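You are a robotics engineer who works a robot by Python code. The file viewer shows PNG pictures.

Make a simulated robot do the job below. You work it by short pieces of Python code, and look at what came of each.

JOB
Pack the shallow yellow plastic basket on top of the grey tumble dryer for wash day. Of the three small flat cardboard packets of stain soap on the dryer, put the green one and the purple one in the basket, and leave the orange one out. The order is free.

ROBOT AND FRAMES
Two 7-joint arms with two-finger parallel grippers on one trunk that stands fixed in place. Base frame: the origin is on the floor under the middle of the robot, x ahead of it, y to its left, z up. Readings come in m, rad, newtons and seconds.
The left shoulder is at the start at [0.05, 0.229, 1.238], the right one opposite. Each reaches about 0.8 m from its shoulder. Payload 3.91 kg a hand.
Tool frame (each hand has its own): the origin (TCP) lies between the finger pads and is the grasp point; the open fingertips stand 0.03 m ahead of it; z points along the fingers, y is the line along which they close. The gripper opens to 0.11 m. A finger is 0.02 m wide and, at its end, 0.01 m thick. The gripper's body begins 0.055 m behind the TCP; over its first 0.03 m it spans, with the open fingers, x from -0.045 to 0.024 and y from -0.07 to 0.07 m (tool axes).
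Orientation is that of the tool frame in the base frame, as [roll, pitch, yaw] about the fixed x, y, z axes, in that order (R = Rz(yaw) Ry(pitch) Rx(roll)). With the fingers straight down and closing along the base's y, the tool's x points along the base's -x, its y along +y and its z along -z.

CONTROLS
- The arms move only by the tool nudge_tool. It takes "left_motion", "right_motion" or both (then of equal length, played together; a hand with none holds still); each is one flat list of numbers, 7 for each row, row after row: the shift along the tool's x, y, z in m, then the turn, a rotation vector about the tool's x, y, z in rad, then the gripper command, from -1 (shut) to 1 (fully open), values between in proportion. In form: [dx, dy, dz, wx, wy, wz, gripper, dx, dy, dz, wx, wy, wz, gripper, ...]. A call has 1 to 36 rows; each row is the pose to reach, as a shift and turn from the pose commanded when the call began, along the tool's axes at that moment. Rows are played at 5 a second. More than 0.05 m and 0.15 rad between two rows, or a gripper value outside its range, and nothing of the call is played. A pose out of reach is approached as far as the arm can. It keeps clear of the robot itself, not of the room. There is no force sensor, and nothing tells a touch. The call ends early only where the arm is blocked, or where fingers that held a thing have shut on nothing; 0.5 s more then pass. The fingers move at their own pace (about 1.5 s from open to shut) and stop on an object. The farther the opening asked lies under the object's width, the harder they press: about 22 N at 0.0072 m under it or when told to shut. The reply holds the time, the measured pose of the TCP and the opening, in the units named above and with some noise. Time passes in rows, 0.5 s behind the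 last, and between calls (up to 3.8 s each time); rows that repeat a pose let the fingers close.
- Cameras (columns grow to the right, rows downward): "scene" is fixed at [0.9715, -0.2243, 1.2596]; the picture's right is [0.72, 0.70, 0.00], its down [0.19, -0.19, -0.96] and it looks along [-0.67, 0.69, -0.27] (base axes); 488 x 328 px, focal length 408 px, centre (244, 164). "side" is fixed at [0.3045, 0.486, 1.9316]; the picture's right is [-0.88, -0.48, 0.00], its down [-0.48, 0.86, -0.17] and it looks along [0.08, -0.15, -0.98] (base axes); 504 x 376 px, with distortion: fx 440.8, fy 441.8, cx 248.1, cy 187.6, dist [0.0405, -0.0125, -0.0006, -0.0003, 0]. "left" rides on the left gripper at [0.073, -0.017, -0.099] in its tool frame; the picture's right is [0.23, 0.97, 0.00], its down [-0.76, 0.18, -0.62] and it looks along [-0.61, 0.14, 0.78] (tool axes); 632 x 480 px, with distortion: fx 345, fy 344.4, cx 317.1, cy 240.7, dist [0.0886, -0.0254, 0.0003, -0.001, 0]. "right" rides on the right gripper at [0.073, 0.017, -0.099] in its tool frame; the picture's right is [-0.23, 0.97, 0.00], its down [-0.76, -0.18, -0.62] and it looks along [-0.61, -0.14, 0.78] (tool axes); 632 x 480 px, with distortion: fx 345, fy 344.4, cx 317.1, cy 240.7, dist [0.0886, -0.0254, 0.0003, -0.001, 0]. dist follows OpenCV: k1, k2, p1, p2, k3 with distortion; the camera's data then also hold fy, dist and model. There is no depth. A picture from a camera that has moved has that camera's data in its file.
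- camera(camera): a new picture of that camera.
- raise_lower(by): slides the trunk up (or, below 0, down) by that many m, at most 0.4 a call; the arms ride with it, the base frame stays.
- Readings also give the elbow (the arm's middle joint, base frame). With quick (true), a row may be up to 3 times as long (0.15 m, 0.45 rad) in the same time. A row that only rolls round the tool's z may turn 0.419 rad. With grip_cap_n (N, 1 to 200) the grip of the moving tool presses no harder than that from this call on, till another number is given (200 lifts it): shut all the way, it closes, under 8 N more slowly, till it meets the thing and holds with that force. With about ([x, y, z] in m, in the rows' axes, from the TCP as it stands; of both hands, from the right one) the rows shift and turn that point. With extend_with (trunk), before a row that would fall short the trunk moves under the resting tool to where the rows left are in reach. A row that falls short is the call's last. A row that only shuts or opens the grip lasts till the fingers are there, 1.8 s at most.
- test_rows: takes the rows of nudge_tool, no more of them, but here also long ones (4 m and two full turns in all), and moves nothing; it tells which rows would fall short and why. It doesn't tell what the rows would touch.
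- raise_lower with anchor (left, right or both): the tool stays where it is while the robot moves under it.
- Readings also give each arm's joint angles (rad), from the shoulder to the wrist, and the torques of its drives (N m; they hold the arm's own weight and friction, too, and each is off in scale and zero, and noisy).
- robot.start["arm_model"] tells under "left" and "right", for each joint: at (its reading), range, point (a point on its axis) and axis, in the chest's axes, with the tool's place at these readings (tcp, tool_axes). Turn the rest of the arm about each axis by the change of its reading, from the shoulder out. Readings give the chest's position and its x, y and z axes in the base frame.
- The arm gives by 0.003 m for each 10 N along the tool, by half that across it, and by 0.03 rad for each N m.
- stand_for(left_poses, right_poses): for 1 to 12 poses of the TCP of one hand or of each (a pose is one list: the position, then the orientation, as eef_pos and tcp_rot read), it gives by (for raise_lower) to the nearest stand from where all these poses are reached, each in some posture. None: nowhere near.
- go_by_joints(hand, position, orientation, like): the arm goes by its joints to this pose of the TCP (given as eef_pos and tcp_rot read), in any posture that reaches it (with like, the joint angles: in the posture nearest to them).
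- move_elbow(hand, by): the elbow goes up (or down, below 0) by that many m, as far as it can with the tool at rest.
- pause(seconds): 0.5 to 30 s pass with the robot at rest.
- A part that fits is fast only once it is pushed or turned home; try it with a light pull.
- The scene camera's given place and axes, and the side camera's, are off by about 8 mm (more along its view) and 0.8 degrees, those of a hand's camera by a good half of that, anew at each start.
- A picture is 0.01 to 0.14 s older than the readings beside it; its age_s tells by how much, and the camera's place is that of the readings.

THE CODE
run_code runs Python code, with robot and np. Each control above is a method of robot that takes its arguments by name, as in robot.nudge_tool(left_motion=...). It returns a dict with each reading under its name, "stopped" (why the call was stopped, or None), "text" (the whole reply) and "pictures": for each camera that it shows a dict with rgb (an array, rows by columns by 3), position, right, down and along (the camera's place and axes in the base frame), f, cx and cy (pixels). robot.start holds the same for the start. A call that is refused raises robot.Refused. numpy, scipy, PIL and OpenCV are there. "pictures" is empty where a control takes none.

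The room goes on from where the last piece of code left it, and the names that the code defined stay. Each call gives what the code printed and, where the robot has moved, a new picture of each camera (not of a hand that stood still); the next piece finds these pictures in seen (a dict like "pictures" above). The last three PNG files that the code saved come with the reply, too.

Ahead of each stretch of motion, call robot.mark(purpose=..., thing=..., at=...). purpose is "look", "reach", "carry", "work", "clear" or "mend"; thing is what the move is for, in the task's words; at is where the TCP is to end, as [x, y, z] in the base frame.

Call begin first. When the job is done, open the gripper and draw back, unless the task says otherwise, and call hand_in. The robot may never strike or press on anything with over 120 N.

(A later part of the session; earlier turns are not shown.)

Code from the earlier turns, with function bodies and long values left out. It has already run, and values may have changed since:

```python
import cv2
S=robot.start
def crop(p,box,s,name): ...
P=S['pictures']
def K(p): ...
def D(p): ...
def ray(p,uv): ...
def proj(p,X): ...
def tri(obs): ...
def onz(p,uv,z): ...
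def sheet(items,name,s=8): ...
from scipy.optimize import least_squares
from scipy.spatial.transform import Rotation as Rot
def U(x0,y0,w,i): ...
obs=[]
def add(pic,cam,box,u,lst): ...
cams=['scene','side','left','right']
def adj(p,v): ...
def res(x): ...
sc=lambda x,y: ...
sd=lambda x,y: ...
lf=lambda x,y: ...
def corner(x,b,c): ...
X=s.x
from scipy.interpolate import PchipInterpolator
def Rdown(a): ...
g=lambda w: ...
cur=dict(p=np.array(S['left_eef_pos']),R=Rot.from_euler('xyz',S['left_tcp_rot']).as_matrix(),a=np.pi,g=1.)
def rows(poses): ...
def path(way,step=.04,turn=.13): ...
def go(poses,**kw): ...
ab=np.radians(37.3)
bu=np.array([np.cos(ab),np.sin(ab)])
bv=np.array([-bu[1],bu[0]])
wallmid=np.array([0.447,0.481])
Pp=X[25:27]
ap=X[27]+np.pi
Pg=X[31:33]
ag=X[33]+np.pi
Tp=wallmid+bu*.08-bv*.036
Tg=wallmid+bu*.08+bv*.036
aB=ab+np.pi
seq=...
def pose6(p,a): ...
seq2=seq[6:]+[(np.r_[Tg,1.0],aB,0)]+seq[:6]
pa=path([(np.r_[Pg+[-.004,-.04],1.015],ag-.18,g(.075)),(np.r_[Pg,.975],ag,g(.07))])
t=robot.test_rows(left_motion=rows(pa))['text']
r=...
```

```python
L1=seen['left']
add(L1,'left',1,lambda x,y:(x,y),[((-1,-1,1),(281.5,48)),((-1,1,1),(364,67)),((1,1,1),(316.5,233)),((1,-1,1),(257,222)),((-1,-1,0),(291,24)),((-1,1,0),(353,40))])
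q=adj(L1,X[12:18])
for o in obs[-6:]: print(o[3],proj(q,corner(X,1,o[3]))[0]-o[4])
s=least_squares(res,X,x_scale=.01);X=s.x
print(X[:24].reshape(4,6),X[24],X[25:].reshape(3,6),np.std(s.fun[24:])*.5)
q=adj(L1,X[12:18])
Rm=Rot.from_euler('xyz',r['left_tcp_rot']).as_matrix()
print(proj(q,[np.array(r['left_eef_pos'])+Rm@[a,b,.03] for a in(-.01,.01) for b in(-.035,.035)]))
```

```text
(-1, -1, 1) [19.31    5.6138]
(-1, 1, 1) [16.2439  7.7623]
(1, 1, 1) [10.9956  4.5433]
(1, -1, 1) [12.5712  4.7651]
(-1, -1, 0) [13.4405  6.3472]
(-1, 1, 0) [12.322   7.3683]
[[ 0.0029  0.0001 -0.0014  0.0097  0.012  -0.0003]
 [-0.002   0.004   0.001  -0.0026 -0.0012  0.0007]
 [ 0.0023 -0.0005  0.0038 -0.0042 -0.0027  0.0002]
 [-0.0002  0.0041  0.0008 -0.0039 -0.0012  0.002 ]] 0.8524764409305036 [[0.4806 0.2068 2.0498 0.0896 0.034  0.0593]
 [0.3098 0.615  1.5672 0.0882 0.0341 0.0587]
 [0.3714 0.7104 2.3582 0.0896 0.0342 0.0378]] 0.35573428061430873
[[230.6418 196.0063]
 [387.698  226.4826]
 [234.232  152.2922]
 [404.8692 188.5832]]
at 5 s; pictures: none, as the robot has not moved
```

```python
Q={c:adj(P[c],X[6*i:6*i+6]) for i,c in enumerate(cams)}
Z0=X[24];Pp=X[25:27];ap=X[27]+np.pi;Pg=X[31:33]+[.001,0];ag=X[33]+np.pi
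ZG=.893
robot.mark(purpose="reach",thing="green packet of stain soap",at=[float(Pg[0]),float(Pg[1]),ZG])
pa=path([(np.r_[Pg,.94],ag,g(.07)),(np.r_[Pg,ZG],ag,g(.065))],step=.03)
pa.append((pa[-1][0],ag,-1.))
r=go(pa,grip_cap_n=15)
for z in (.918,.921):
  print(z)
  print(' side',[onz(*sd(*a),z)[:2] for a in [(120,481),(430,433),(485,470),(515,740),(490,778),(198,822)]])
  print(' scene',[onz(*sc(*a),z)[:2] for a in [(1040,300),(600,276),(560,255),(560,160),(585,149),(965,170),(990,178),(1070,287)]])
  print(' left',[onz(*lf(*a),z)[:2] for a in [(755,675),(678,525),(695,503),(875,445)]])
```

```text
time_s: 8.0
left_eef_pos: [0.3125, 0.6143, 0.8932]
left_tcp_rot: [-3.14, 0.0, -1.572]
left_grip_width: 0.035
left_joint angles: [0.414, 1.78, -0.815, 1.524, -1.346, 1.196, -1.787]
left_joint torques: [4.99, 12.64, 6.07, -1.11, -0.01, 0.02, 0.06]
left_elbow: [0.0414, 0.5339, 1.1882]
right_eef_pos: [0.352, 0.0003, 1.0838]
right_tcp_rot: [-3.141, -0.001, -3.14]
right_grip_width: 0.1099
right_joint angles: [2.007, 0.29, -1.585, 1.833, -1.14, 1.571, -1.604]
right_joint torques: [12.35, 1.45, 5.93, -3.34, -0.05, 0.04, 0.04]
right_elbow: [0.3254, -0.3, 1.2636]
left joints allow a turn about the tool's z of: [1.222, -5.76]
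trunk travel left (down, up): [-0.358, 0.145]
chest position: [-0.0002, -0.0008, 1.1375]
chest axes: [[1.0, 0.0, 0.0], [0.0, 1.0, 0.0], [0.0, 0.0, 1.0]]
aim [0.3108 0.615  0.893 ] [-3.1416  0.     -1.5744]
0.918
 side [array([0.6767, 0.5285]), array([0.5348, 0.4181]), array([0.4959, 0.4215]), array([0.4036, 0.5462]), array([0.4054, 0.5711]), array([0.5361, 0.6701])]
 scene [array([0.7007, 0.5456]), array([0.5258, 0.4177]), array([0.4944, 0.4252]), array([0.4045, 0.5433]), array([0.4035, 0.5704]), array([0.5925, 0.7   ]), array([0.6094, 0.6971]), array([0.7054, 0.5716])]
 left [array([0.6863, 0.53  ]), array([0.5259, 0.4143]), array([0.5023, 0.4206]), array([0.4253, 0.5236])]
0.921
 side [array([0.6756, 0.5284]), array([0.5341, 0.4183]), array([0.4953, 0.4217]), array([0.4033, 0.546 ]), array([0.4051, 0.5709]), array([0.5354, 0.6696])]
 scene [array([0.7031, 0.5388]), array([0.5297, 0.412 ]), array([0.4987, 0.4195]), array([0.4095, 0.5365]), array([0.4085, 0.5635]), array([0.5959, 0.6919]), array([0.6126, 0.689 ]), array([0.7078, 0.5646])]
 left [array([0.6824, 0.5282]), array([0.5233, 0.4134]), array([0.4999, 0.4197]), array([0.4234, 0.5219])]
at 8 s; pictures: scene, left, side
```

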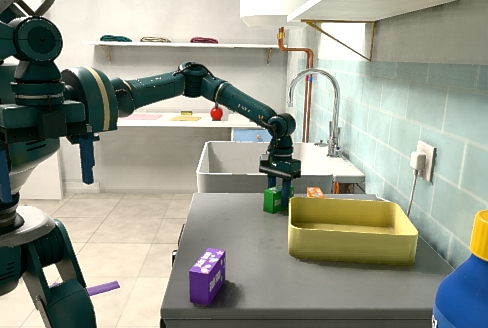

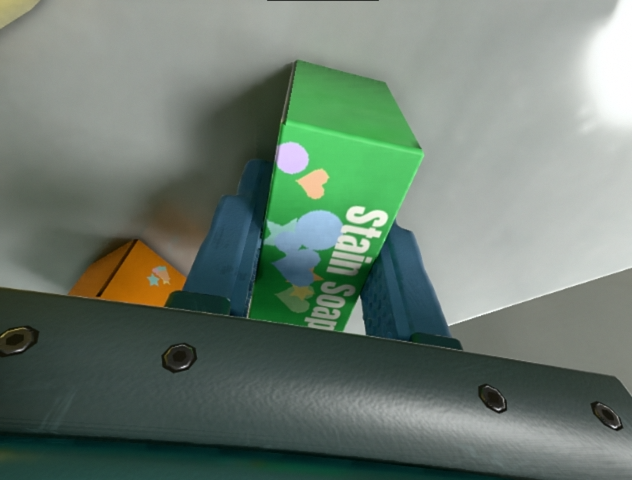

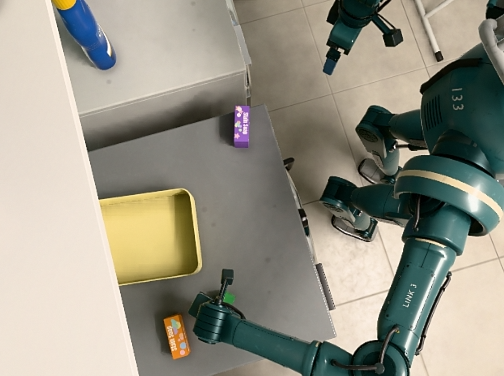

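```python
wallmid=.651*bu+.109*bv
Tp=wallmid+bu*.082-bv*.036;Tg=wallmid+bu*.082+bv*.036
def onv(p,uv,v):
    o,d=ray(p,uv);return o+d*(v-o[:2]@bv)/(d[:2]@bv)
print([onv(*sc(*a),.206) for a in [(700,254),(900,266),(700,153),(900,165)]])
print([onv(*sc(*a),.008) for a in [(700,400),(900,413),(700,283),(900,293)]])
pa=path([(np.r_[Pg,.955],ag,-1),(np.r_[Pg*.75+Tg*.25,.995],ag-.25,-1),(np.r_[Pg*.15+Tg*.85,.995],aB+.1,-1),(np.r_[Tg,.96],aB,-1),(np.r_[Tg,ZG+.007],aB,-1)],step=.033)
print(len(pa),robot.test_rows(left_motion=rows(pa))['text'])
for p in pa: print(p)
```

```text
[array([0.4647, 0.613 , 0.852 ]), array([0.5628, 0.6877, 0.85  ]), array([0.4618, 0.6108, 0.9194]), array([0.5583, 0.6843, 0.9167])]
[array([0.5718, 0.4456, 0.8541]), array([0.6518, 0.5066, 0.8528]), array([0.569 , 0.4435, 0.9192]), array([0.6474, 0.5033, 0.9188])]
14 every row is in reach
(array([0.3108, 0.615 , 0.9073]), np.float64(4.708800319906583), -1.0)
(array([0.3108, 0.615 , 0.936 ]), np.float64(4.708800319906583), -1.0)
(array([0.3148, 0.6138, 0.9667]), np.float64(4.686801797339026), -1.0)
(array([0.3363, 0.6073, 0.9872]), np.float64(4.56990360698432), -1.0)
(array([0.3594, 0.6004, 0.995 ]), np.float64(4.4456360154072065), -1.0)
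(array([0.3825, 0.5934, 0.995 ]), np.float64(4.3213684238300925), -1.0)
(array([0.4054, 0.5865, 0.995 ]), np.float64(4.197100832252978), -1.0)
(array([0.4291, 0.5794, 0.995 ]), np.float64(4.072833240675864), -1.0)
(array([0.4546, 0.5717, 0.995 ]), np.float64(3.948565649098751), -1.0)
(array([0.4816, 0.5636, 0.9865]), np.float64(3.83995038027621), -1.0)
(array([0.4952, 0.5595, 0.9591]), np.float64(3.792600464583678), -1.0)
(array([0.4952, 0.5595, 0.9296]), np.float64(3.792600464583678), -1.0)
(array([0.4952, 0.5595, 0.9099]), np.float64(3.792600464583678), -1.0)
(array([0.4952, 0.5595, 0.9   ]), np.float64(3.792600464583678), -1.0)
at 8 s; pictures: scene, side
```

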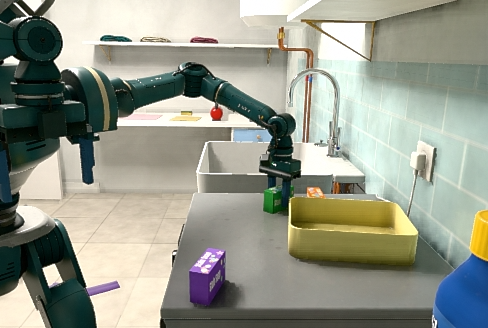

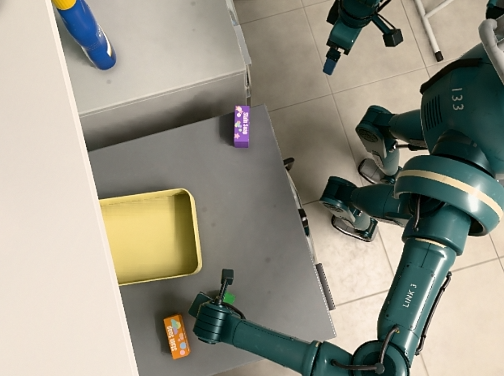

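```python
ZB=ZG+.002
robot.mark(purpose="carry",thing="green packet of stain soap",at=[float(Tg[0]),float(Tg[1]),ZB])
pa=path([(np.r_[Pg,.955],ag,-1),(np.r_[Pg*.75+Tg*.25,.995],ag-.25,-1),(np.r_[Pg*.15+Tg*.85,.997],aB+.1,-1),(np.r_[Tg,.965],aB,-1),(np.r_[Tg,ZB],aB,-1)],step=.026,turn=.115)
r=go(pa)
crop(seen['side'],(70,150,270,330),4,'a.png')
```

```text
time_s: 11.8
left_eef_pos: [0.4953, 0.5566, 0.8971]
left_tcp_rot: [3.14, -0.001, -2.487]
left_grip_width: 0.035
left_joint angles: [1.033, 1.033, -0.778, 0.988, -1.969, 1.679, -2.662]
left_joint torques: [9.17, 5.23, 3.73, 1.47, -0.07, -0.42, -0.02]
left_elbow: [0.2033, 0.4873, 1.0604]
right_eef_pos: [0.3516, -0.0001, 1.084]
right_tcp_rot: [3.141, 0.001, 3.141]
right_grip_width: 0.1099
right_joint angles: [2.007, 0.29, -1.585, 1.833, -1.14, 1.569, -1.604]
right_joint torques: [11.45, 1.37, 5.61, -2.61, -0.01, 0.03, 0.01]
right_elbow: [0.3254, -0.3, 1.2636]
left joints allow a turn about the tool's z of: [0.349, -5.934]
trunk travel left (down, up): [-0.358, 0.145]
chest position: [-0.0006, -0.0012, 1.1374]
chest axes: [[1.0, 0.0, 0.0005], [0.0, 1.0, 0.0005], [-0.0005, -0.0005, 1.0]]
aim [0.4952 0.5595 0.895 ] [-3.1416  0.     -2.4906]
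at 12 s; pictures: scene, left, side, a.png
```

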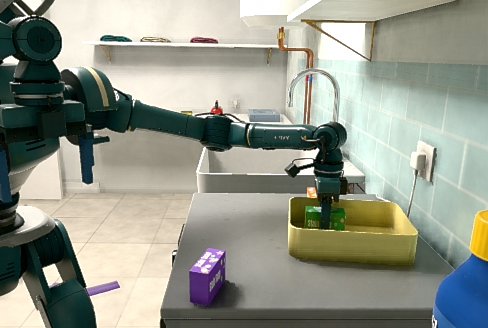

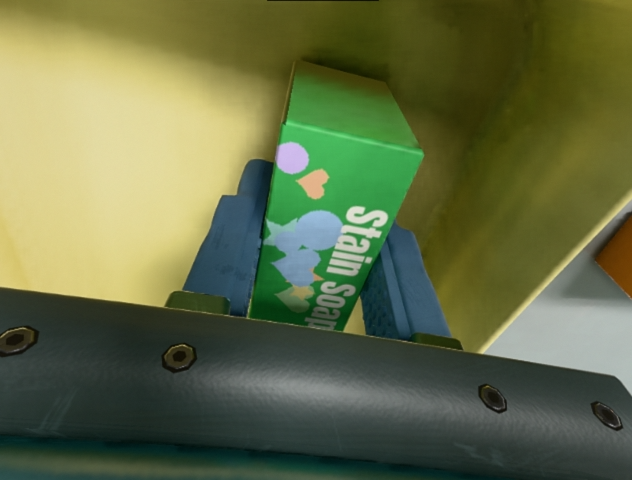

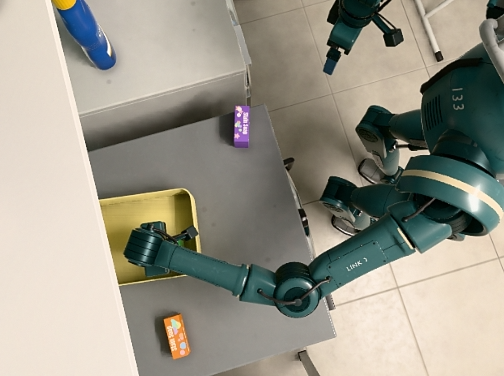

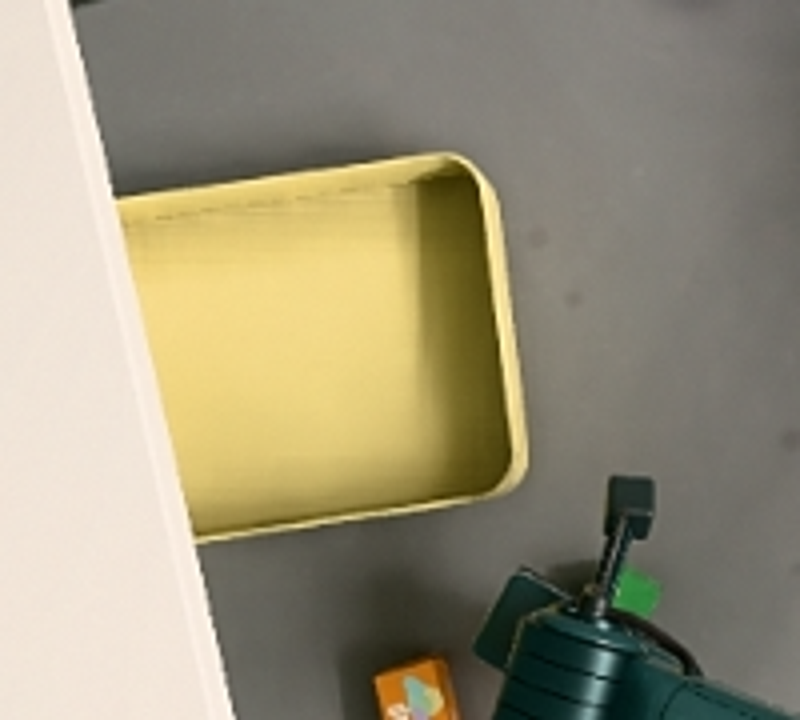

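```python
robot.mark(purpose="clear",thing="green packet of stain soap",at=[float(Tg[0]),float(Tg[1]),.975])
go1=g(.054)
r=go([(np.r_[Tg,z],aB,go1) for z in (ZB,.907,.93,.955,.975)])
robot.mark(purpose="reach",thing="purple packet of stain soap",at=[float(Pp[0]),float(Pp[1]),ZG])
pa=path([(np.r_[Tg*.85+Pp*.15,1.0],aB+.2,g(.06)),(np.r_[Tg*.12+Pp*.88,1.0],ap-.15,g(.07)),(np.r_[Pp,.975],ap,g(.07))])
t=robot.test_rows(left_motion=rows(pa))['text'];print(len(pa),t)
if 'every row' in t and r['stopped'] is None: r=go(pa)
```

```text
time_s: 13.7
left_eef_pos: [0.4949, 0.5577, 0.9743]
left_tcp_rot: [-3.141, 0.001, -2.487]
left_grip_width: 0.0537
left_joint angles: [1.203, 1.045, -0.784, 1.005, -1.988, 1.848, -2.658]
left_joint torques: [11.95, 4.0, 4.88, 2.22, -0.07, 0.04, -0.03]
left_elbow: [0.2109, 0.4891, 1.0892]
right_eef_pos: [0.352, 0.0003, 1.0838]
right_tcp_rot: [-3.141, -0.001, -3.14]
right_grip_width: 0.1099
right_joint angles: [2.007, 0.29, -1.585, 1.833, -1.138, 1.571, -1.604]
right_joint torques: [12.14, 1.26, 6.26, -3.46, -0.05, 0.09, 0.04]
right_elbow: [0.3254, -0.3, 1.2636]
left joints allow a turn about the tool's z of: [0.349, -5.76]
trunk travel left (down, up): [-0.358, 0.145]
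chest position: [0.0002, 0.0007, 1.1368]
chest axes: [[1.0, 0.0, 0.0], [0.0, 1.0, 0.0], [0.0, 0.0, 1.0]]
aim [0.4952 0.5595 0.975 ] [-3.1416  0.     -2.4906]
13 every row is in reach
time_s: 16.7
left_eef_pos: [0.4809, 0.2057, 0.9752]
left_tcp_rot: [3.137, -0.001, -1.088]
left_grip_width: 0.0698
left_joint angles: [1.44, 0.763, -1.307, 1.696, -1.639, 1.754, -0.173]
left_joint torques: [12.83, 1.37, 6.62, 0.98, -0.13, -0.14, -0.04]
left_elbow: [0.2849, 0.4289, 1.1122]
right_eef_pos: [0.3518, 0.0004, 1.0844]
right_tcp_rot: [-3.141, 0.001, 3.141]
right_grip_width: 0.1099
right_joint angles: [2.007, 0.29, -1.585, 1.831, -1.138, 1.571, -1.604]
right_joint torques: [11.52, 1.41, 5.69, -2.69, -0.14, -0.06, 0.02]
right_elbow: [0.3236, -0.302, 1.2664]
left joints allow a turn about the tool's z of: [2.793, -3.142]
trunk travel left (down, up): [-0.358, 0.145]
chest position: [-0.0001, 0.0008, 1.137]
chest axes: [[1.0, 0.0, 0.0003], [0.0, 1.0, -0.0001], [-0.0003, 0.0001, 1.0]]
aim [0.4806 0.2068 0.975 ] [ 3.1416  0.     -1.0918]
at 17 s; pictures: scene, left, side
```

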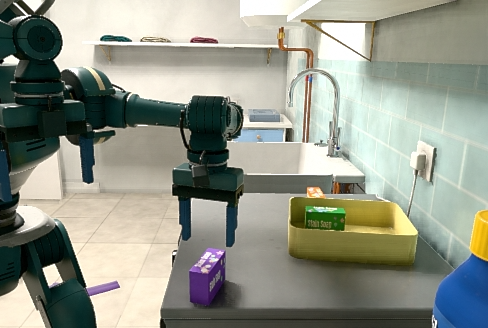

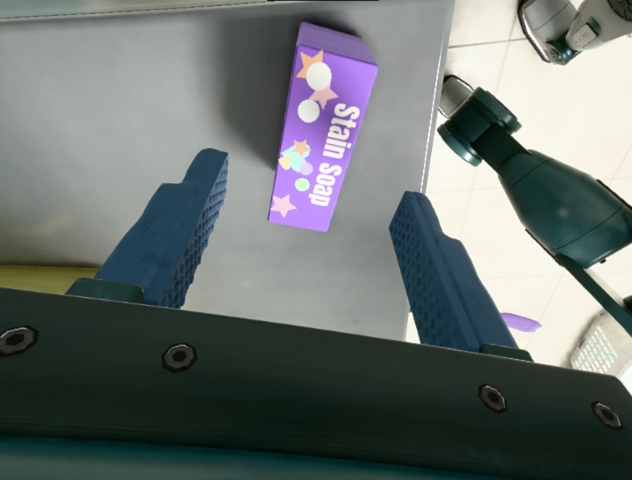

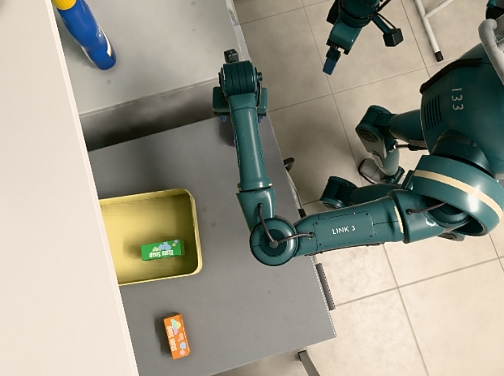

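```python
q=adj(seen['left'],X[12:18])
c=np.array([onz(q,uv,Z0+.059) for uv in [(296,44),(378,64),(327,232),(267.5,221)]])
print(c,c.mean(0),Pp)
print('green now',onz(Q['side'],(160,251),.914),Tg)
assert np.linalg.norm(c.mean(0)[:2]-Pp)<.008
Pp=(c.mean(0)[:2]*2+Pp)/3
robot.mark(purpose="reach",thing="purple packet of stain soap",at=[float(Pp[0]),float(Pp[1]),ZG])
pa=path([(np.r_[Pp,.94],ap,g(.07)),(np.r_[Pp,ZG],ap,g(.065))],step=.03)
pa.append((pa[-1][0],ap,-1.))
r=go(pa)
```

```text
[[0.5175 0.1753 0.9115]
 [0.4877 0.1591 0.9115]
 [0.4462 0.2372 0.9115]
 [0.4766 0.2529 0.9115]] [0.482  0.2061 0.9115] [0.4806 0.2068]
green now [0.4954 0.5622 0.914 ] [0.4952 0.5595]
time_s: 19.8
left_eef_pos: [0.4815, 0.2077, 0.8928]
left_tcp_rot: [3.141, 0.001, -1.093]
left_grip_width: 0.0346
left_joint angles: [1.3, 0.766, -1.372, 1.688, -1.763, 1.602, -0.194]
left_joint torques: [13.15, 1.4, 6.72, 1.23, 0.01, -0.08, 0.02]
left_elbow: [0.2781, 0.4285, 1.0781]
right_eef_pos: [0.352, 0.0003, 1.0838]
right_tcp_rot: [-3.141, -0.001, -3.14]
right_grip_width: 0.1099
right_joint angles: [2.007, 0.29, -1.585, 1.833, -1.138, 1.571, -1.604]
right_joint torques: [12.39, 1.23, 6.09, -3.15, -0.04, 0.0, 0.03]
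right_elbow: [0.3228, -0.2965, 1.2655]
left joints allow a turn about the tool's z of: [2.793, -3.142]
trunk travel left (down, up): [-0.358, 0.145]
chest position: [0.0002, 0.0007, 1.1368]
chest axes: [[1.0, 0.0, 0.0], [0.0, 1.0, 0.0], [0.0, 0.0, 1.0]]
aim [0.4816 0.2064 0.893 ] [ 3.1416  0.     -1.0918]
at 20 s; pictures: scene, left, side
```

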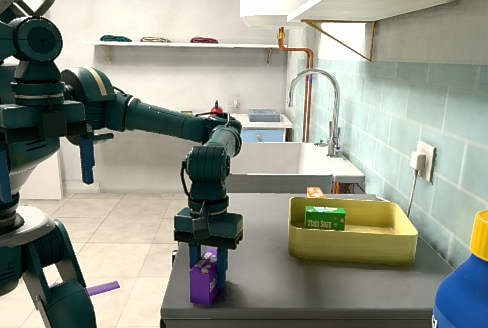

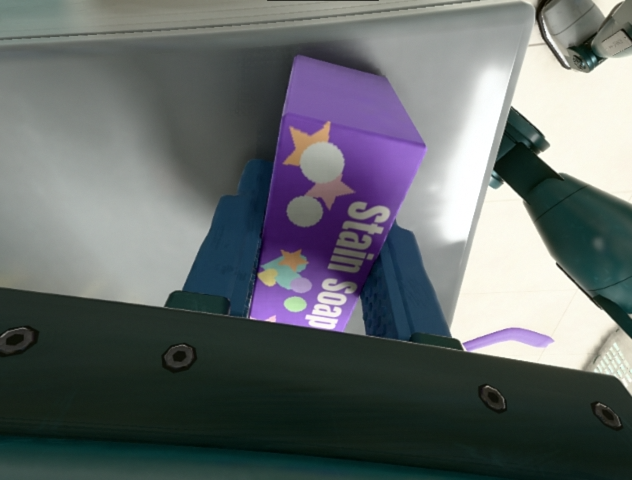

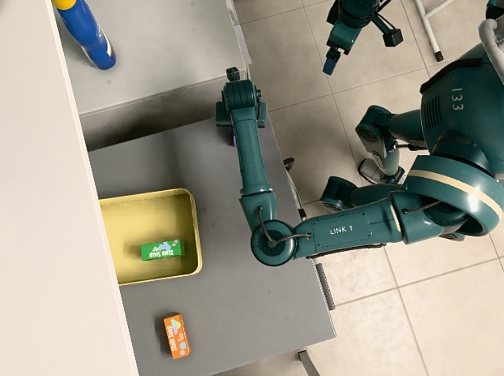

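```python
ZB=ZG+.003
robot.mark(purpose="carry",thing="purple packet of stain soap",at=[float(Tp[0]),float(Tp[1]),ZB])
pa=path([(np.r_[Pp,.925],ap,-1),(np.r_[Pp*.65+Tp*.35,.995],ap-.5,-1),(np.r_[Pp*.1+Tp*.9,.997],aB+.1,-1),(np.r_[Tp,.965],aB,-1),(np.r_[Tp,ZB],aB,-1)],step=.028,turn=.13)
t=robot.test_rows(left_motion=rows(pa))['text'];print(len(pa),t)
if 'every row' in t: r=go(pa)
```

```text
19 every row is in reach
time_s: 22.2
left_eef_pos: [0.5003, 0.292, 0.9907]
left_tcp_rot: [3.139, -0.004, -1.511]
left_grip_width: 0.0
left_joint angles: [1.463, 0.899, -1.279, 1.583, -1.632, 1.777, -0.845]
left_joint torques: [13.18, 1.65, 6.76, 0.96, 0.01, 0.06, 0.05]
left_elbow: [0.2561, 0.4581, 1.1215]
right_eef_pos: [0.3519, 0.0003, 1.0838]
right_tcp_rot: [-3.141, -0.001, -3.14]
right_grip_width: 0.1099
right_joint angles: [2.007, 0.29, -1.585, 1.833, -1.138, 1.571, -1.604]
right_joint torques: [12.44, 1.25, 5.63, -2.61, -0.08, 0.04, -0.01]
right_elbow: [0.3228, -0.2965, 1.2655]
left joints allow a turn about the tool's z of: [2.094, -3.84]
trunk travel left (down, up): [-0.357, 0.146]
chest position: [0.0002, 0.0007, 1.1368]
chest axes: [[1.0, 0.0, 0.0], [0.0, 1.0, 0.0], [0.0, 0.0, 1.0]]
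stopped in row 7 (left hand): the held thing left the tool; the commanded pose is now the measured one
aim [0.5388 0.5023 0.896 ] [-3.1416  0.     -2.4906]
at 22 s; pictures: scene, left, side
```

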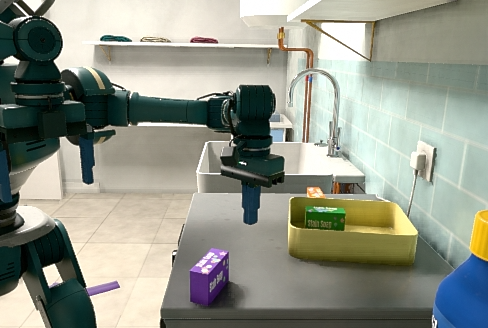

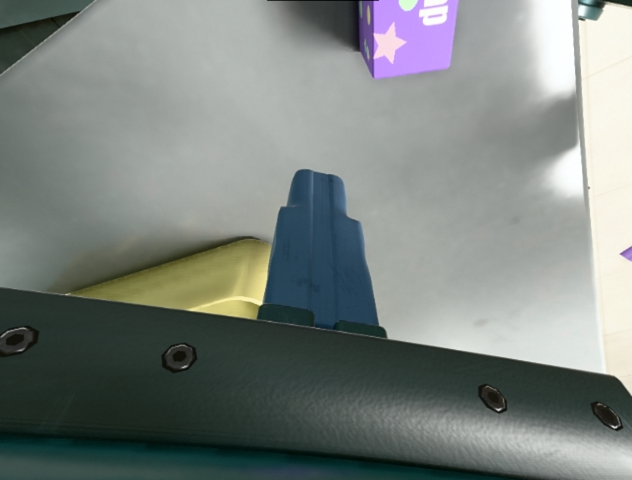

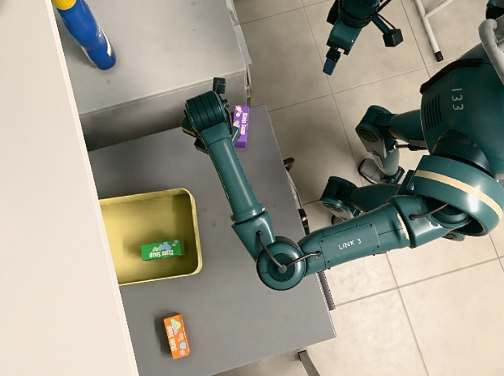

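```python
print(r['stopped'])
Rm=Rot.from_euler('xyz',r['left_tcp_rot']).as_matrix()
cur.update(p=np.array(r['left_eef_pos']),R=Rm,a=np.arctan2(Rm[1,0],Rm[0,0])%(2*np.pi),g=-1.)
N={k:seen[k] for k in seen}
sheet([(N['scene'],(170,235),80),(N['side'],(200,90),80),(N['left'],(340,0),128)],'a.png')
```

```text
stopped in row 7 (left hand): the held thing left the tool; the commanded pose is now the measured one
at 22 s; pictures: a.png
```

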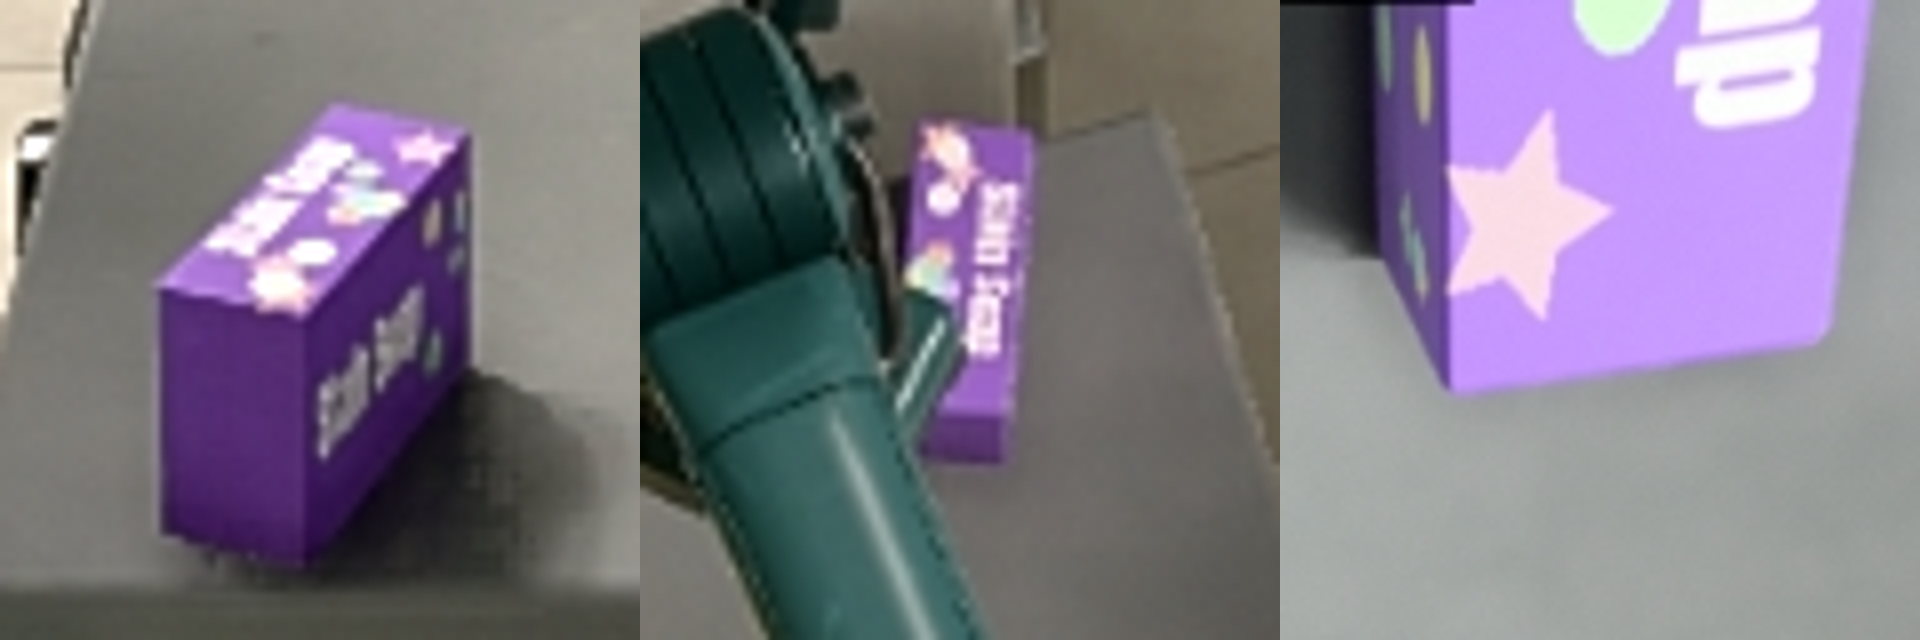

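```python
o2=[]
def add2(q,u,lst):
    for c,xy in lst:o2.append((q,c,np.array(u(*xy))))
add2(Q['scene'],U(170,235,80,0),[((-1,1,1),(158,287)),((-1,-1,1),(304,319)),((1,-1,1),(471,130)),((1,1,1),(336,104)),((-1,1,0),(162,534)),((-1,-1,0),(305,571))])
add2(Q['side'],U(200,90,80,1),[((-1,1,1),(1036,130)),((-1,-1,1),(917,118)),((1,1,1),(1012,417)),((1,1,0),(1006,465))])
add2(adj(N['left'],X[12:18]),U(340,0,128,2),[((1,-1,1),(1452,395)),((1,1,1),(1828,341))])
def r2(v):
    Y=X.copy();Y[25:28]=v
    return np.concatenate([proj(q,corner(Y,0,c))[0]-uv for q,c,uv in o2])
s2=least_squares(r2,X[25:28]);print(s2.x,s2.fun.std())
Pp=s2.x[:2];ap=s2.x[2]+np.pi;ZG2=.889
robot.mark(purpose="mend",thing="purple packet of stain soap",at=[float(Pp[0]),float(Pp[1]),ZG2])
pa=path([(np.r_[Pp*.8+cur['p'][:2]*.2,.985],ap-.06,g(.07)),(np.r_[Pp,.965],ap,g(.07))],step=.03)
pa=[(p,a,g(.07)) for p,a,_ in pa]
r=go(pa,grip_cap_n=200)
if r['stopped'] is None and r['left_grip_width']>.065 and np.linalg.norm(np.array(r['left_eef_pos'])-cur['p'])<.005:
    pa=path([(np.r_[Pp,.93],ap,g(.07)),(np.r_[Pp,ZG2],ap,g(.065))],step=.03)
    pa.append((pa[-1][0],ap,-1.))
    r=go(pa)
```

```text
[0.4829 0.2094 1.9742] 0.4896965857456392
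time_s: 23.5
left_eef_pos: [0.4815, 0.2093, 0.9643]
left_tcp_rot: [-3.14, 0.004, -1.166]
left_grip_width: 0.07
left_joint angles: [1.412, 0.766, -1.3, 1.702, -1.669, 1.745, -0.255]
left_joint torques: [12.78, 0.67, 6.81, 1.09, -0.08, -0.11, -0.03]
left_elbow: [0.2823, 0.4269, 1.1065]
right_eef_pos: [0.3519, 0.0003, 1.0838]
right_tcp_rot: [-3.141, -0.001, -3.14]
right_grip_width: 0.1099
right_joint angles: [2.007, 0.29, -1.585, 1.833, -1.14, 1.571, -1.604]
right_joint torques: [12.17, 1.79, 5.95, -3.04, -0.05, 0.02, -0.02]
right_elbow: [0.3228, -0.2965, 1.2655]
left joints allow a turn about the tool's z of: [2.618, -3.316]
trunk travel left (down, up): [-0.357, 0.146]
chest position: [0.0002, 0.0007, 1.1368]
chest axes: [[1.0, 0.0, 0.0], [0.0, 1.0, 0.0], [0.0, 0.0, 1.0]]
aim [0.4829 0.2094 0.965 ] [ 3.1416  0.     -1.1674]
time_s: 25.7
left_eef_pos: [0.4822, 0.209, 0.8903]
left_tcp_rot: [-3.141, 0.003, -1.166]
left_grip_width: 0.0345
left_joint angles: [1.285, 0.766, -1.36, 1.679, -1.773, 1.604, -0.278]
left_joint torques: [12.74, 1.78, 6.64, 1.34, -0.03, -0.04, -0.03]
left_elbow: [0.282, 0.43, 1.0723]
right_eef_pos: [0.3519, 0.0003, 1.0838]
right_tcp_rot: [-3.141, -0.001, -3.14]
right_grip_width: 0.1099
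right_joint angles: [2.007, 0.29, -1.585, 1.833, -1.14, 1.571, -1.604]
right_joint torques: [12.34, 1.33, 6.04, -2.99, -0.1, 0.03, -0.08]
right_elbow: [0.3228, -0.2965, 1.2655]
left joints allow a turn about the tool's z of: [2.618, -3.316]
trunk travel left (down, up): [-0.357, 0.146]
chest position: [0.0002, 0.0007, 1.1368]
chest axes: [[1.0, 0.0, 0.0], [0.0, 1.0, 0.0], [0.0, 0.0, 1.0]]
aim [0.4829 0.2094 0.889 ] [ 3.1416  0.     -1.1674]
at 26 s; pictures: scene, left, side
```

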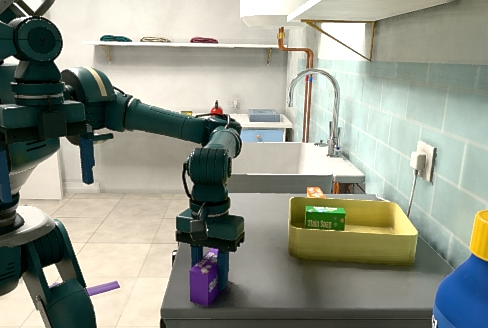

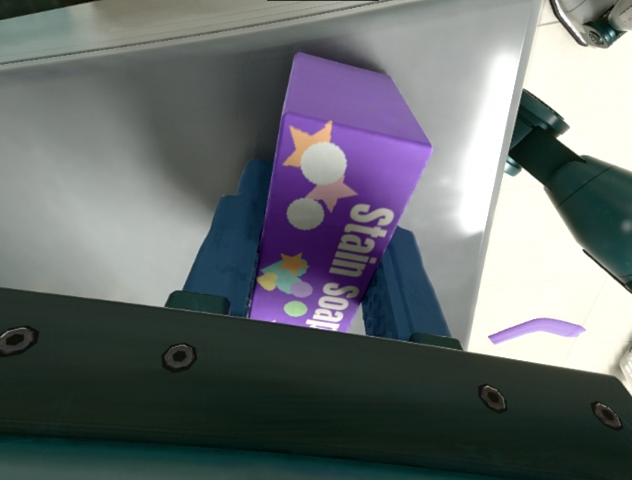

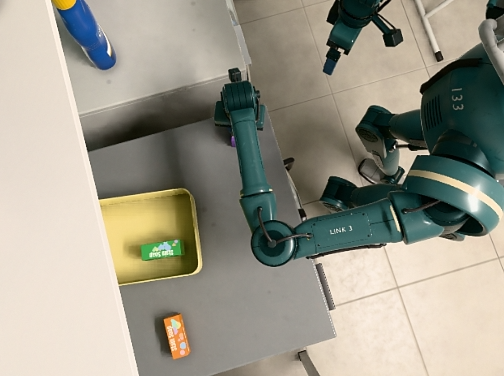

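```python
G0=seen['left']
ZB=ZG2+.003
robot.mark(purpose="carry",thing="purple packet of stain soap",at=[float(Tp[0]),float(Tp[1]),ZB])
r=go([(np.r_[Pp,ZG2+d],ap,-1.) for d in (.004,.011,.019,.025)])
def pm(p):
    h=cv2.cvtColor(p['rgb'],cv2.COLOR_RGB2HSV);m=(h[...,0]>125)&(h[...,0]<150)&(h[...,1]>60);m[:,450:]=0;m[300:]=0
    ys,xs=np.nonzero(m);return len(xs),xs.mean(),ys.mean(),np.percentile(ys,.1),np.percentile(xs,99.9)
G1=robot.camera(camera='left')['pictures']['left']
print(pm(G0),pm(G1))
```

```text
time_s: 26.9
left_eef_pos: [0.481, 0.2104, 0.9153]
left_tcp_rot: [-3.141, 0.003, -1.166]
left_grip_width: 0.0345
left_joint angles: [1.323, 0.773, -1.337, 1.696, -1.74, 1.653, -0.271]
left_joint torques: [13.72, 1.76, 7.34, 1.21, -0.06, -0.03, 0.0]
left_elbow: [0.279, 0.4296, 1.0842]
right_eef_pos: [0.352, 0.0003, 1.0838]
right_tcp_rot: [-3.141, -0.001, 3.141]
right_grip_width: 0.1099
right_joint angles: [2.007, 0.29, -1.585, 1.833, -1.138, 1.571, -1.604]
right_joint torques: [12.43, 1.59, 6.21, -3.0, -0.08, -0.03, -0.02]
right_elbow: [0.3228, -0.2965, 1.2655]
left joints allow a turn about the tool's z of: [2.618, -3.316]
trunk travel left (down, up): [-0.357, 0.146]
chest position: [0.0003, 0.0007, 1.1368]
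chest axes: [[1.0, 0.0, -0.0001], [0.0, 1.0, 0.0], [0.0001, 0.0, 1.0]]
aim [0.4829 0.2094 0.914 ] [ 3.1416  0.     -1.1674]
(23023, np.float64(340.8158797724015), np.float64(168.68097120271034), np.float64(53.0), np.float64(430.0)) (22818, np.float64(340.9518800946621), np.float64(169.4227802611973), np.float64(54.0), np.float64(430.0))
at 27 s; pictures: scene, left, side
```

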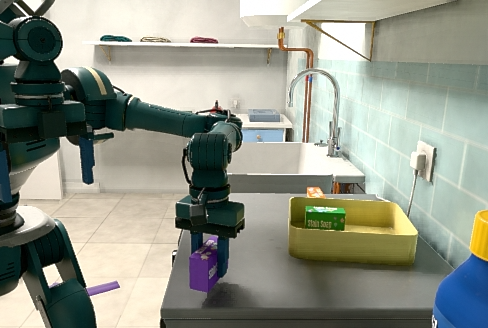

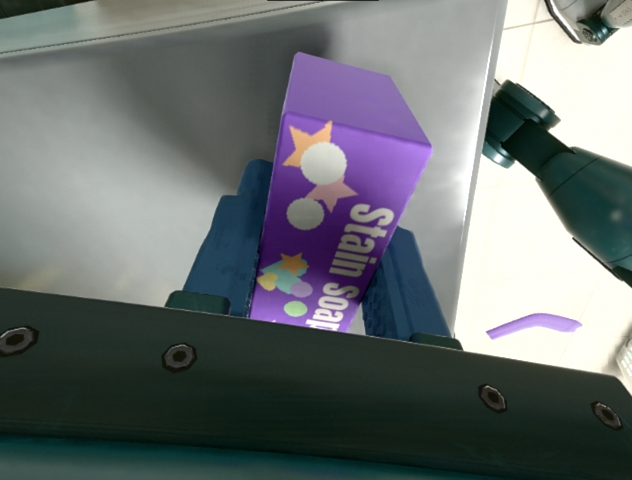

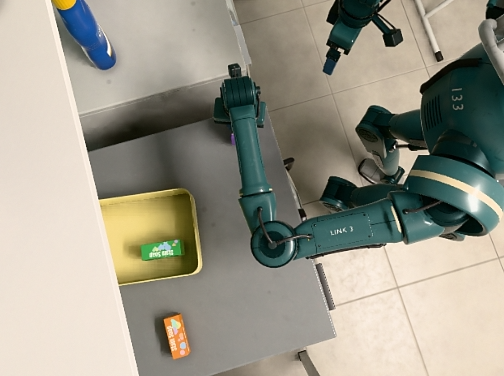

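```python
robot.mark(purpose="carry",thing="purple packet of stain soap",at=[float(Tp[0]),float(Tp[1]),ZB])
pa=path([(np.r_[Pp*.58+Tp*.42,.985],ap-.58,-1),(np.r_[Pp*.08+Tp*.92,.987],aB+.08,-1),(np.r_[Tp,.96],aB,-1),(np.r_[Tp,ZB],aB,-1)],step=.023,turn=.11)
t=robot.test_rows(left_motion=rows(pa))['text'];print(len(pa),t)
if 'every row' in t: r=go(pa)
```

```text
20 every row is in reach
time_s: 31.3
left_eef_pos: [0.5378, 0.5028, 0.8944]
left_tcp_rot: [3.141, 0.0, -2.489]
left_grip_width: 0.0345
left_joint angles: [1.33, 0.96, -1.311, 0.939, -1.719, 1.538, -2.525]
left_joint torques: [12.85, 2.62, 4.96, 0.66, -0.2, -0.15, -0.03]
left_elbow: [0.2374, 0.4719, 1.0986]
right_eef_pos: [0.3518, 0.0002, 1.0839]
right_tcp_rot: [-3.141, -0.001, 3.141]
right_grip_width: 0.1099
right_joint angles: [2.007, 0.29, -1.585, 1.833, -1.14, 1.571, -1.604]
right_joint torques: [11.81, 1.61, 6.14, -3.25, -0.07, 0.02, -0.02]
right_elbow: [0.3228, -0.2965, 1.2655]
left joints allow a turn about the tool's z of: [0.349, -5.585]
trunk travel left (down, up): [-0.357, 0.146]
chest position: [-0.0, 0.0006, 1.1369]
chest axes: [[1.0, 0.0, 0.0002], [0.0, 1.0, 0.0001], [-0.0002, -0.0001, 1.0]]
aim [0.5388 0.5023 0.892 ] [-3.1416  0.     -2.4906]
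at 31 s; pictures: scene, left, side
```

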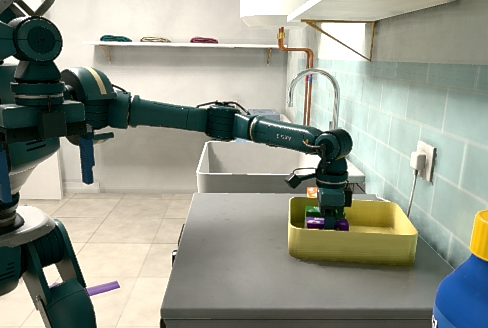

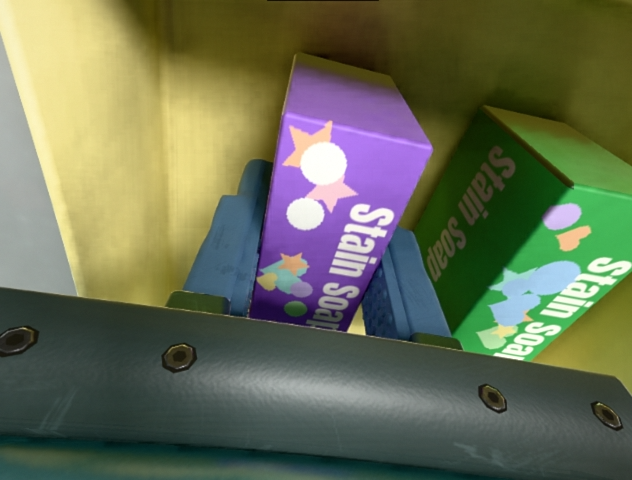

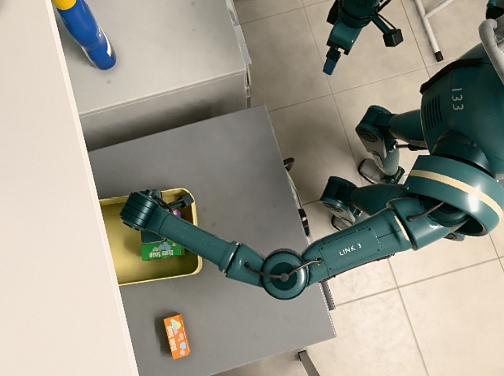

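```python
E=np.array([.42,.36,1.07])
robot.mark(purpose="clear",thing="purple packet of stain soap",at=[float(v) for v in E])
go1=g(.053);cur['g']=go1
pa=[(np.r_[Tp,ZB],aB,go1)]+path([(np.r_[Tp,.975],aB,go1),(np.r_[Tp*.7+E[:2]*.3,1.035],aB+.12,g(.08)),(E,aB+.35,1.)],step=.035)
t=robot.test_rows(left_motion=rows(pa))['text'];print(len(pa),t)
if 'every row' in t: r=go(pa)
F={c:robot.camera(camera=c)['pictures'][c] for c in ('scene','side')}
sheet([(P['side'],(80,170),200),(F['side'],(80,170),200),(F['scene'],(270,150),160)],'a.png')
```

```text
12 every row is in reach
time_s: 34.6
left_eef_pos: [0.4195, 0.3621, 1.0709]
left_tcp_rot: [3.138, 0.005, -2.14]
left_grip_width: 0.1086
left_joint angles: [1.58, 1.187, -1.189, 1.799, -1.478, 1.951, -1.51]
left_joint torques: [9.18, -0.27, 6.41, -0.36, 0.09, 0.0, -0.01]
left_elbow: [0.1847, 0.5104, 1.1463]
right_eef_pos: [0.3519, 0.0003, 1.0839]
right_tcp_rot: [-3.141, -0.001, 3.141]
right_grip_width: 0.1099
right_joint angles: [2.004, 0.29, -1.587, 1.834, -1.141, 1.567, -1.602]
right_joint torques: [12.71, 1.69, 6.02, -3.06, -0.12, -0.01, -0.03]
right_elbow: [0.3238, -0.2987, 1.2643]
left joints allow a turn about the tool's z of: [1.396, -4.538]
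trunk travel left (down, up): [-0.357, 0.146]
chest position: [0.0002, 0.0002, 1.1383]
chest axes: [[1.0, 0.0, 0.0], [0.0, 1.0, 0.0], [0.0, 0.0, 1.0]]
aim [0.42 0.36 1.07] [-3.1416  0.     -2.1406]
at 35 s; pictures: scene, left, side, a.png
```

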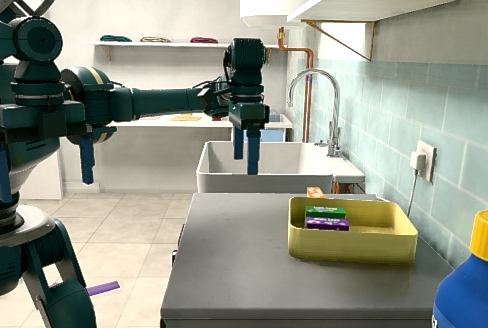

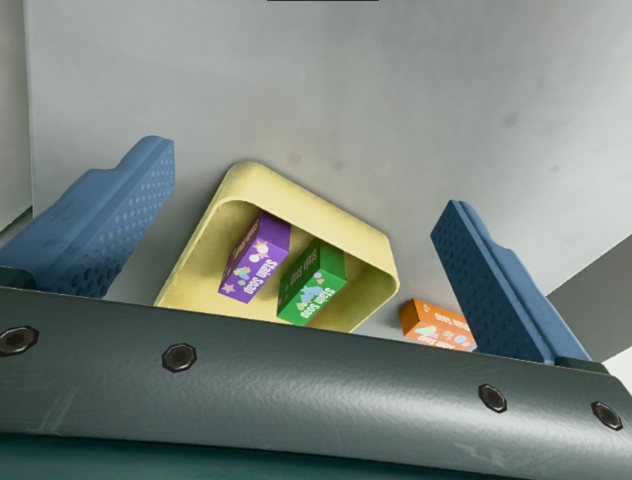

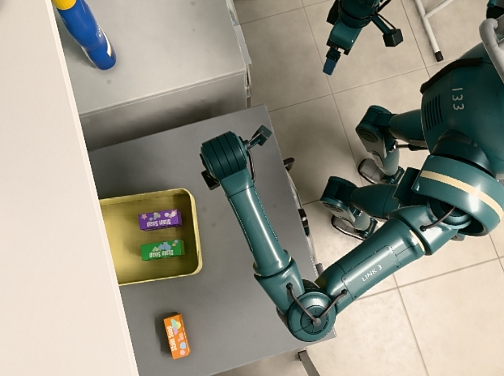

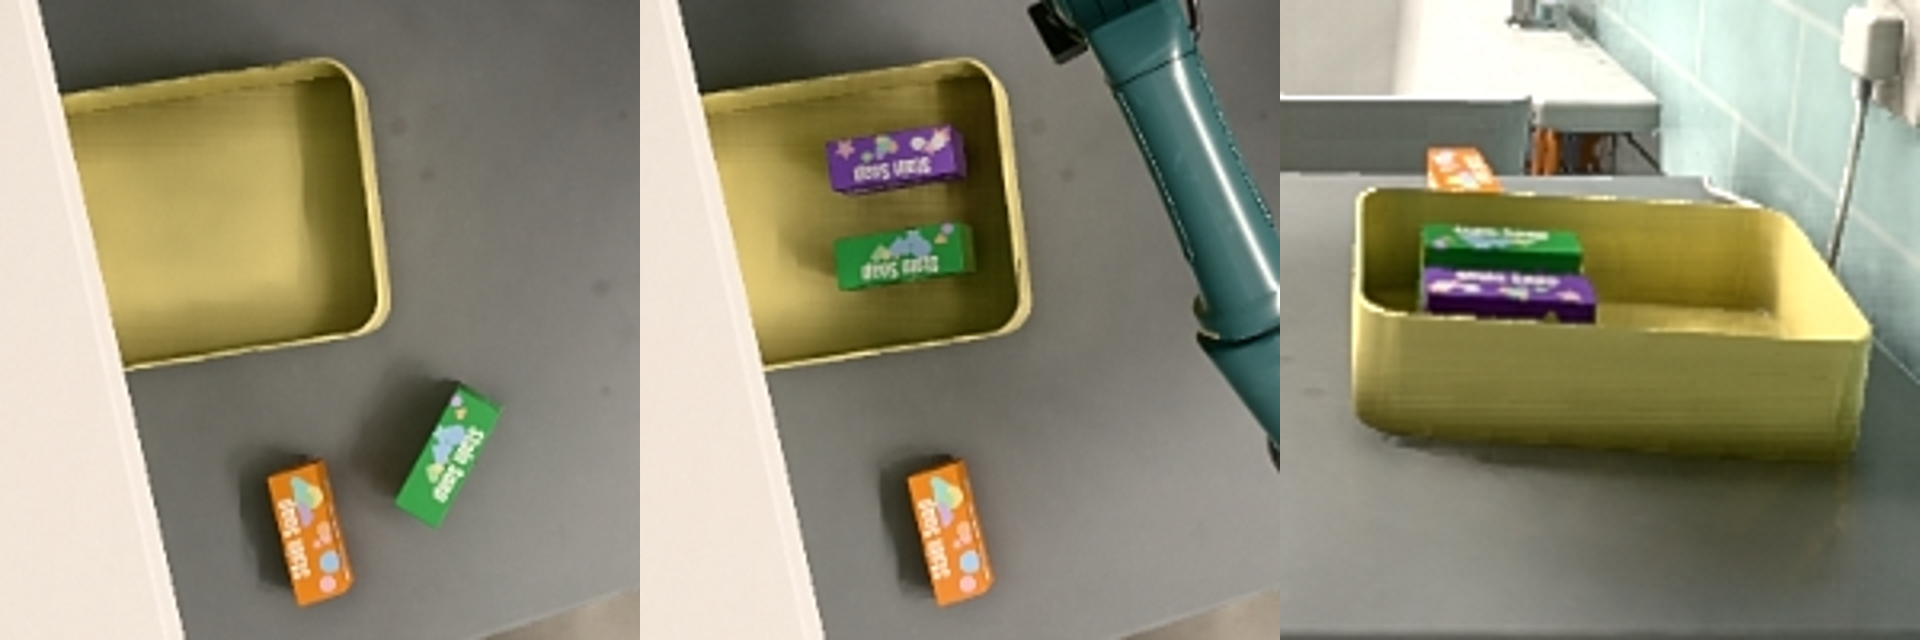

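Request:
hand_in()

```text
Handed in.
```

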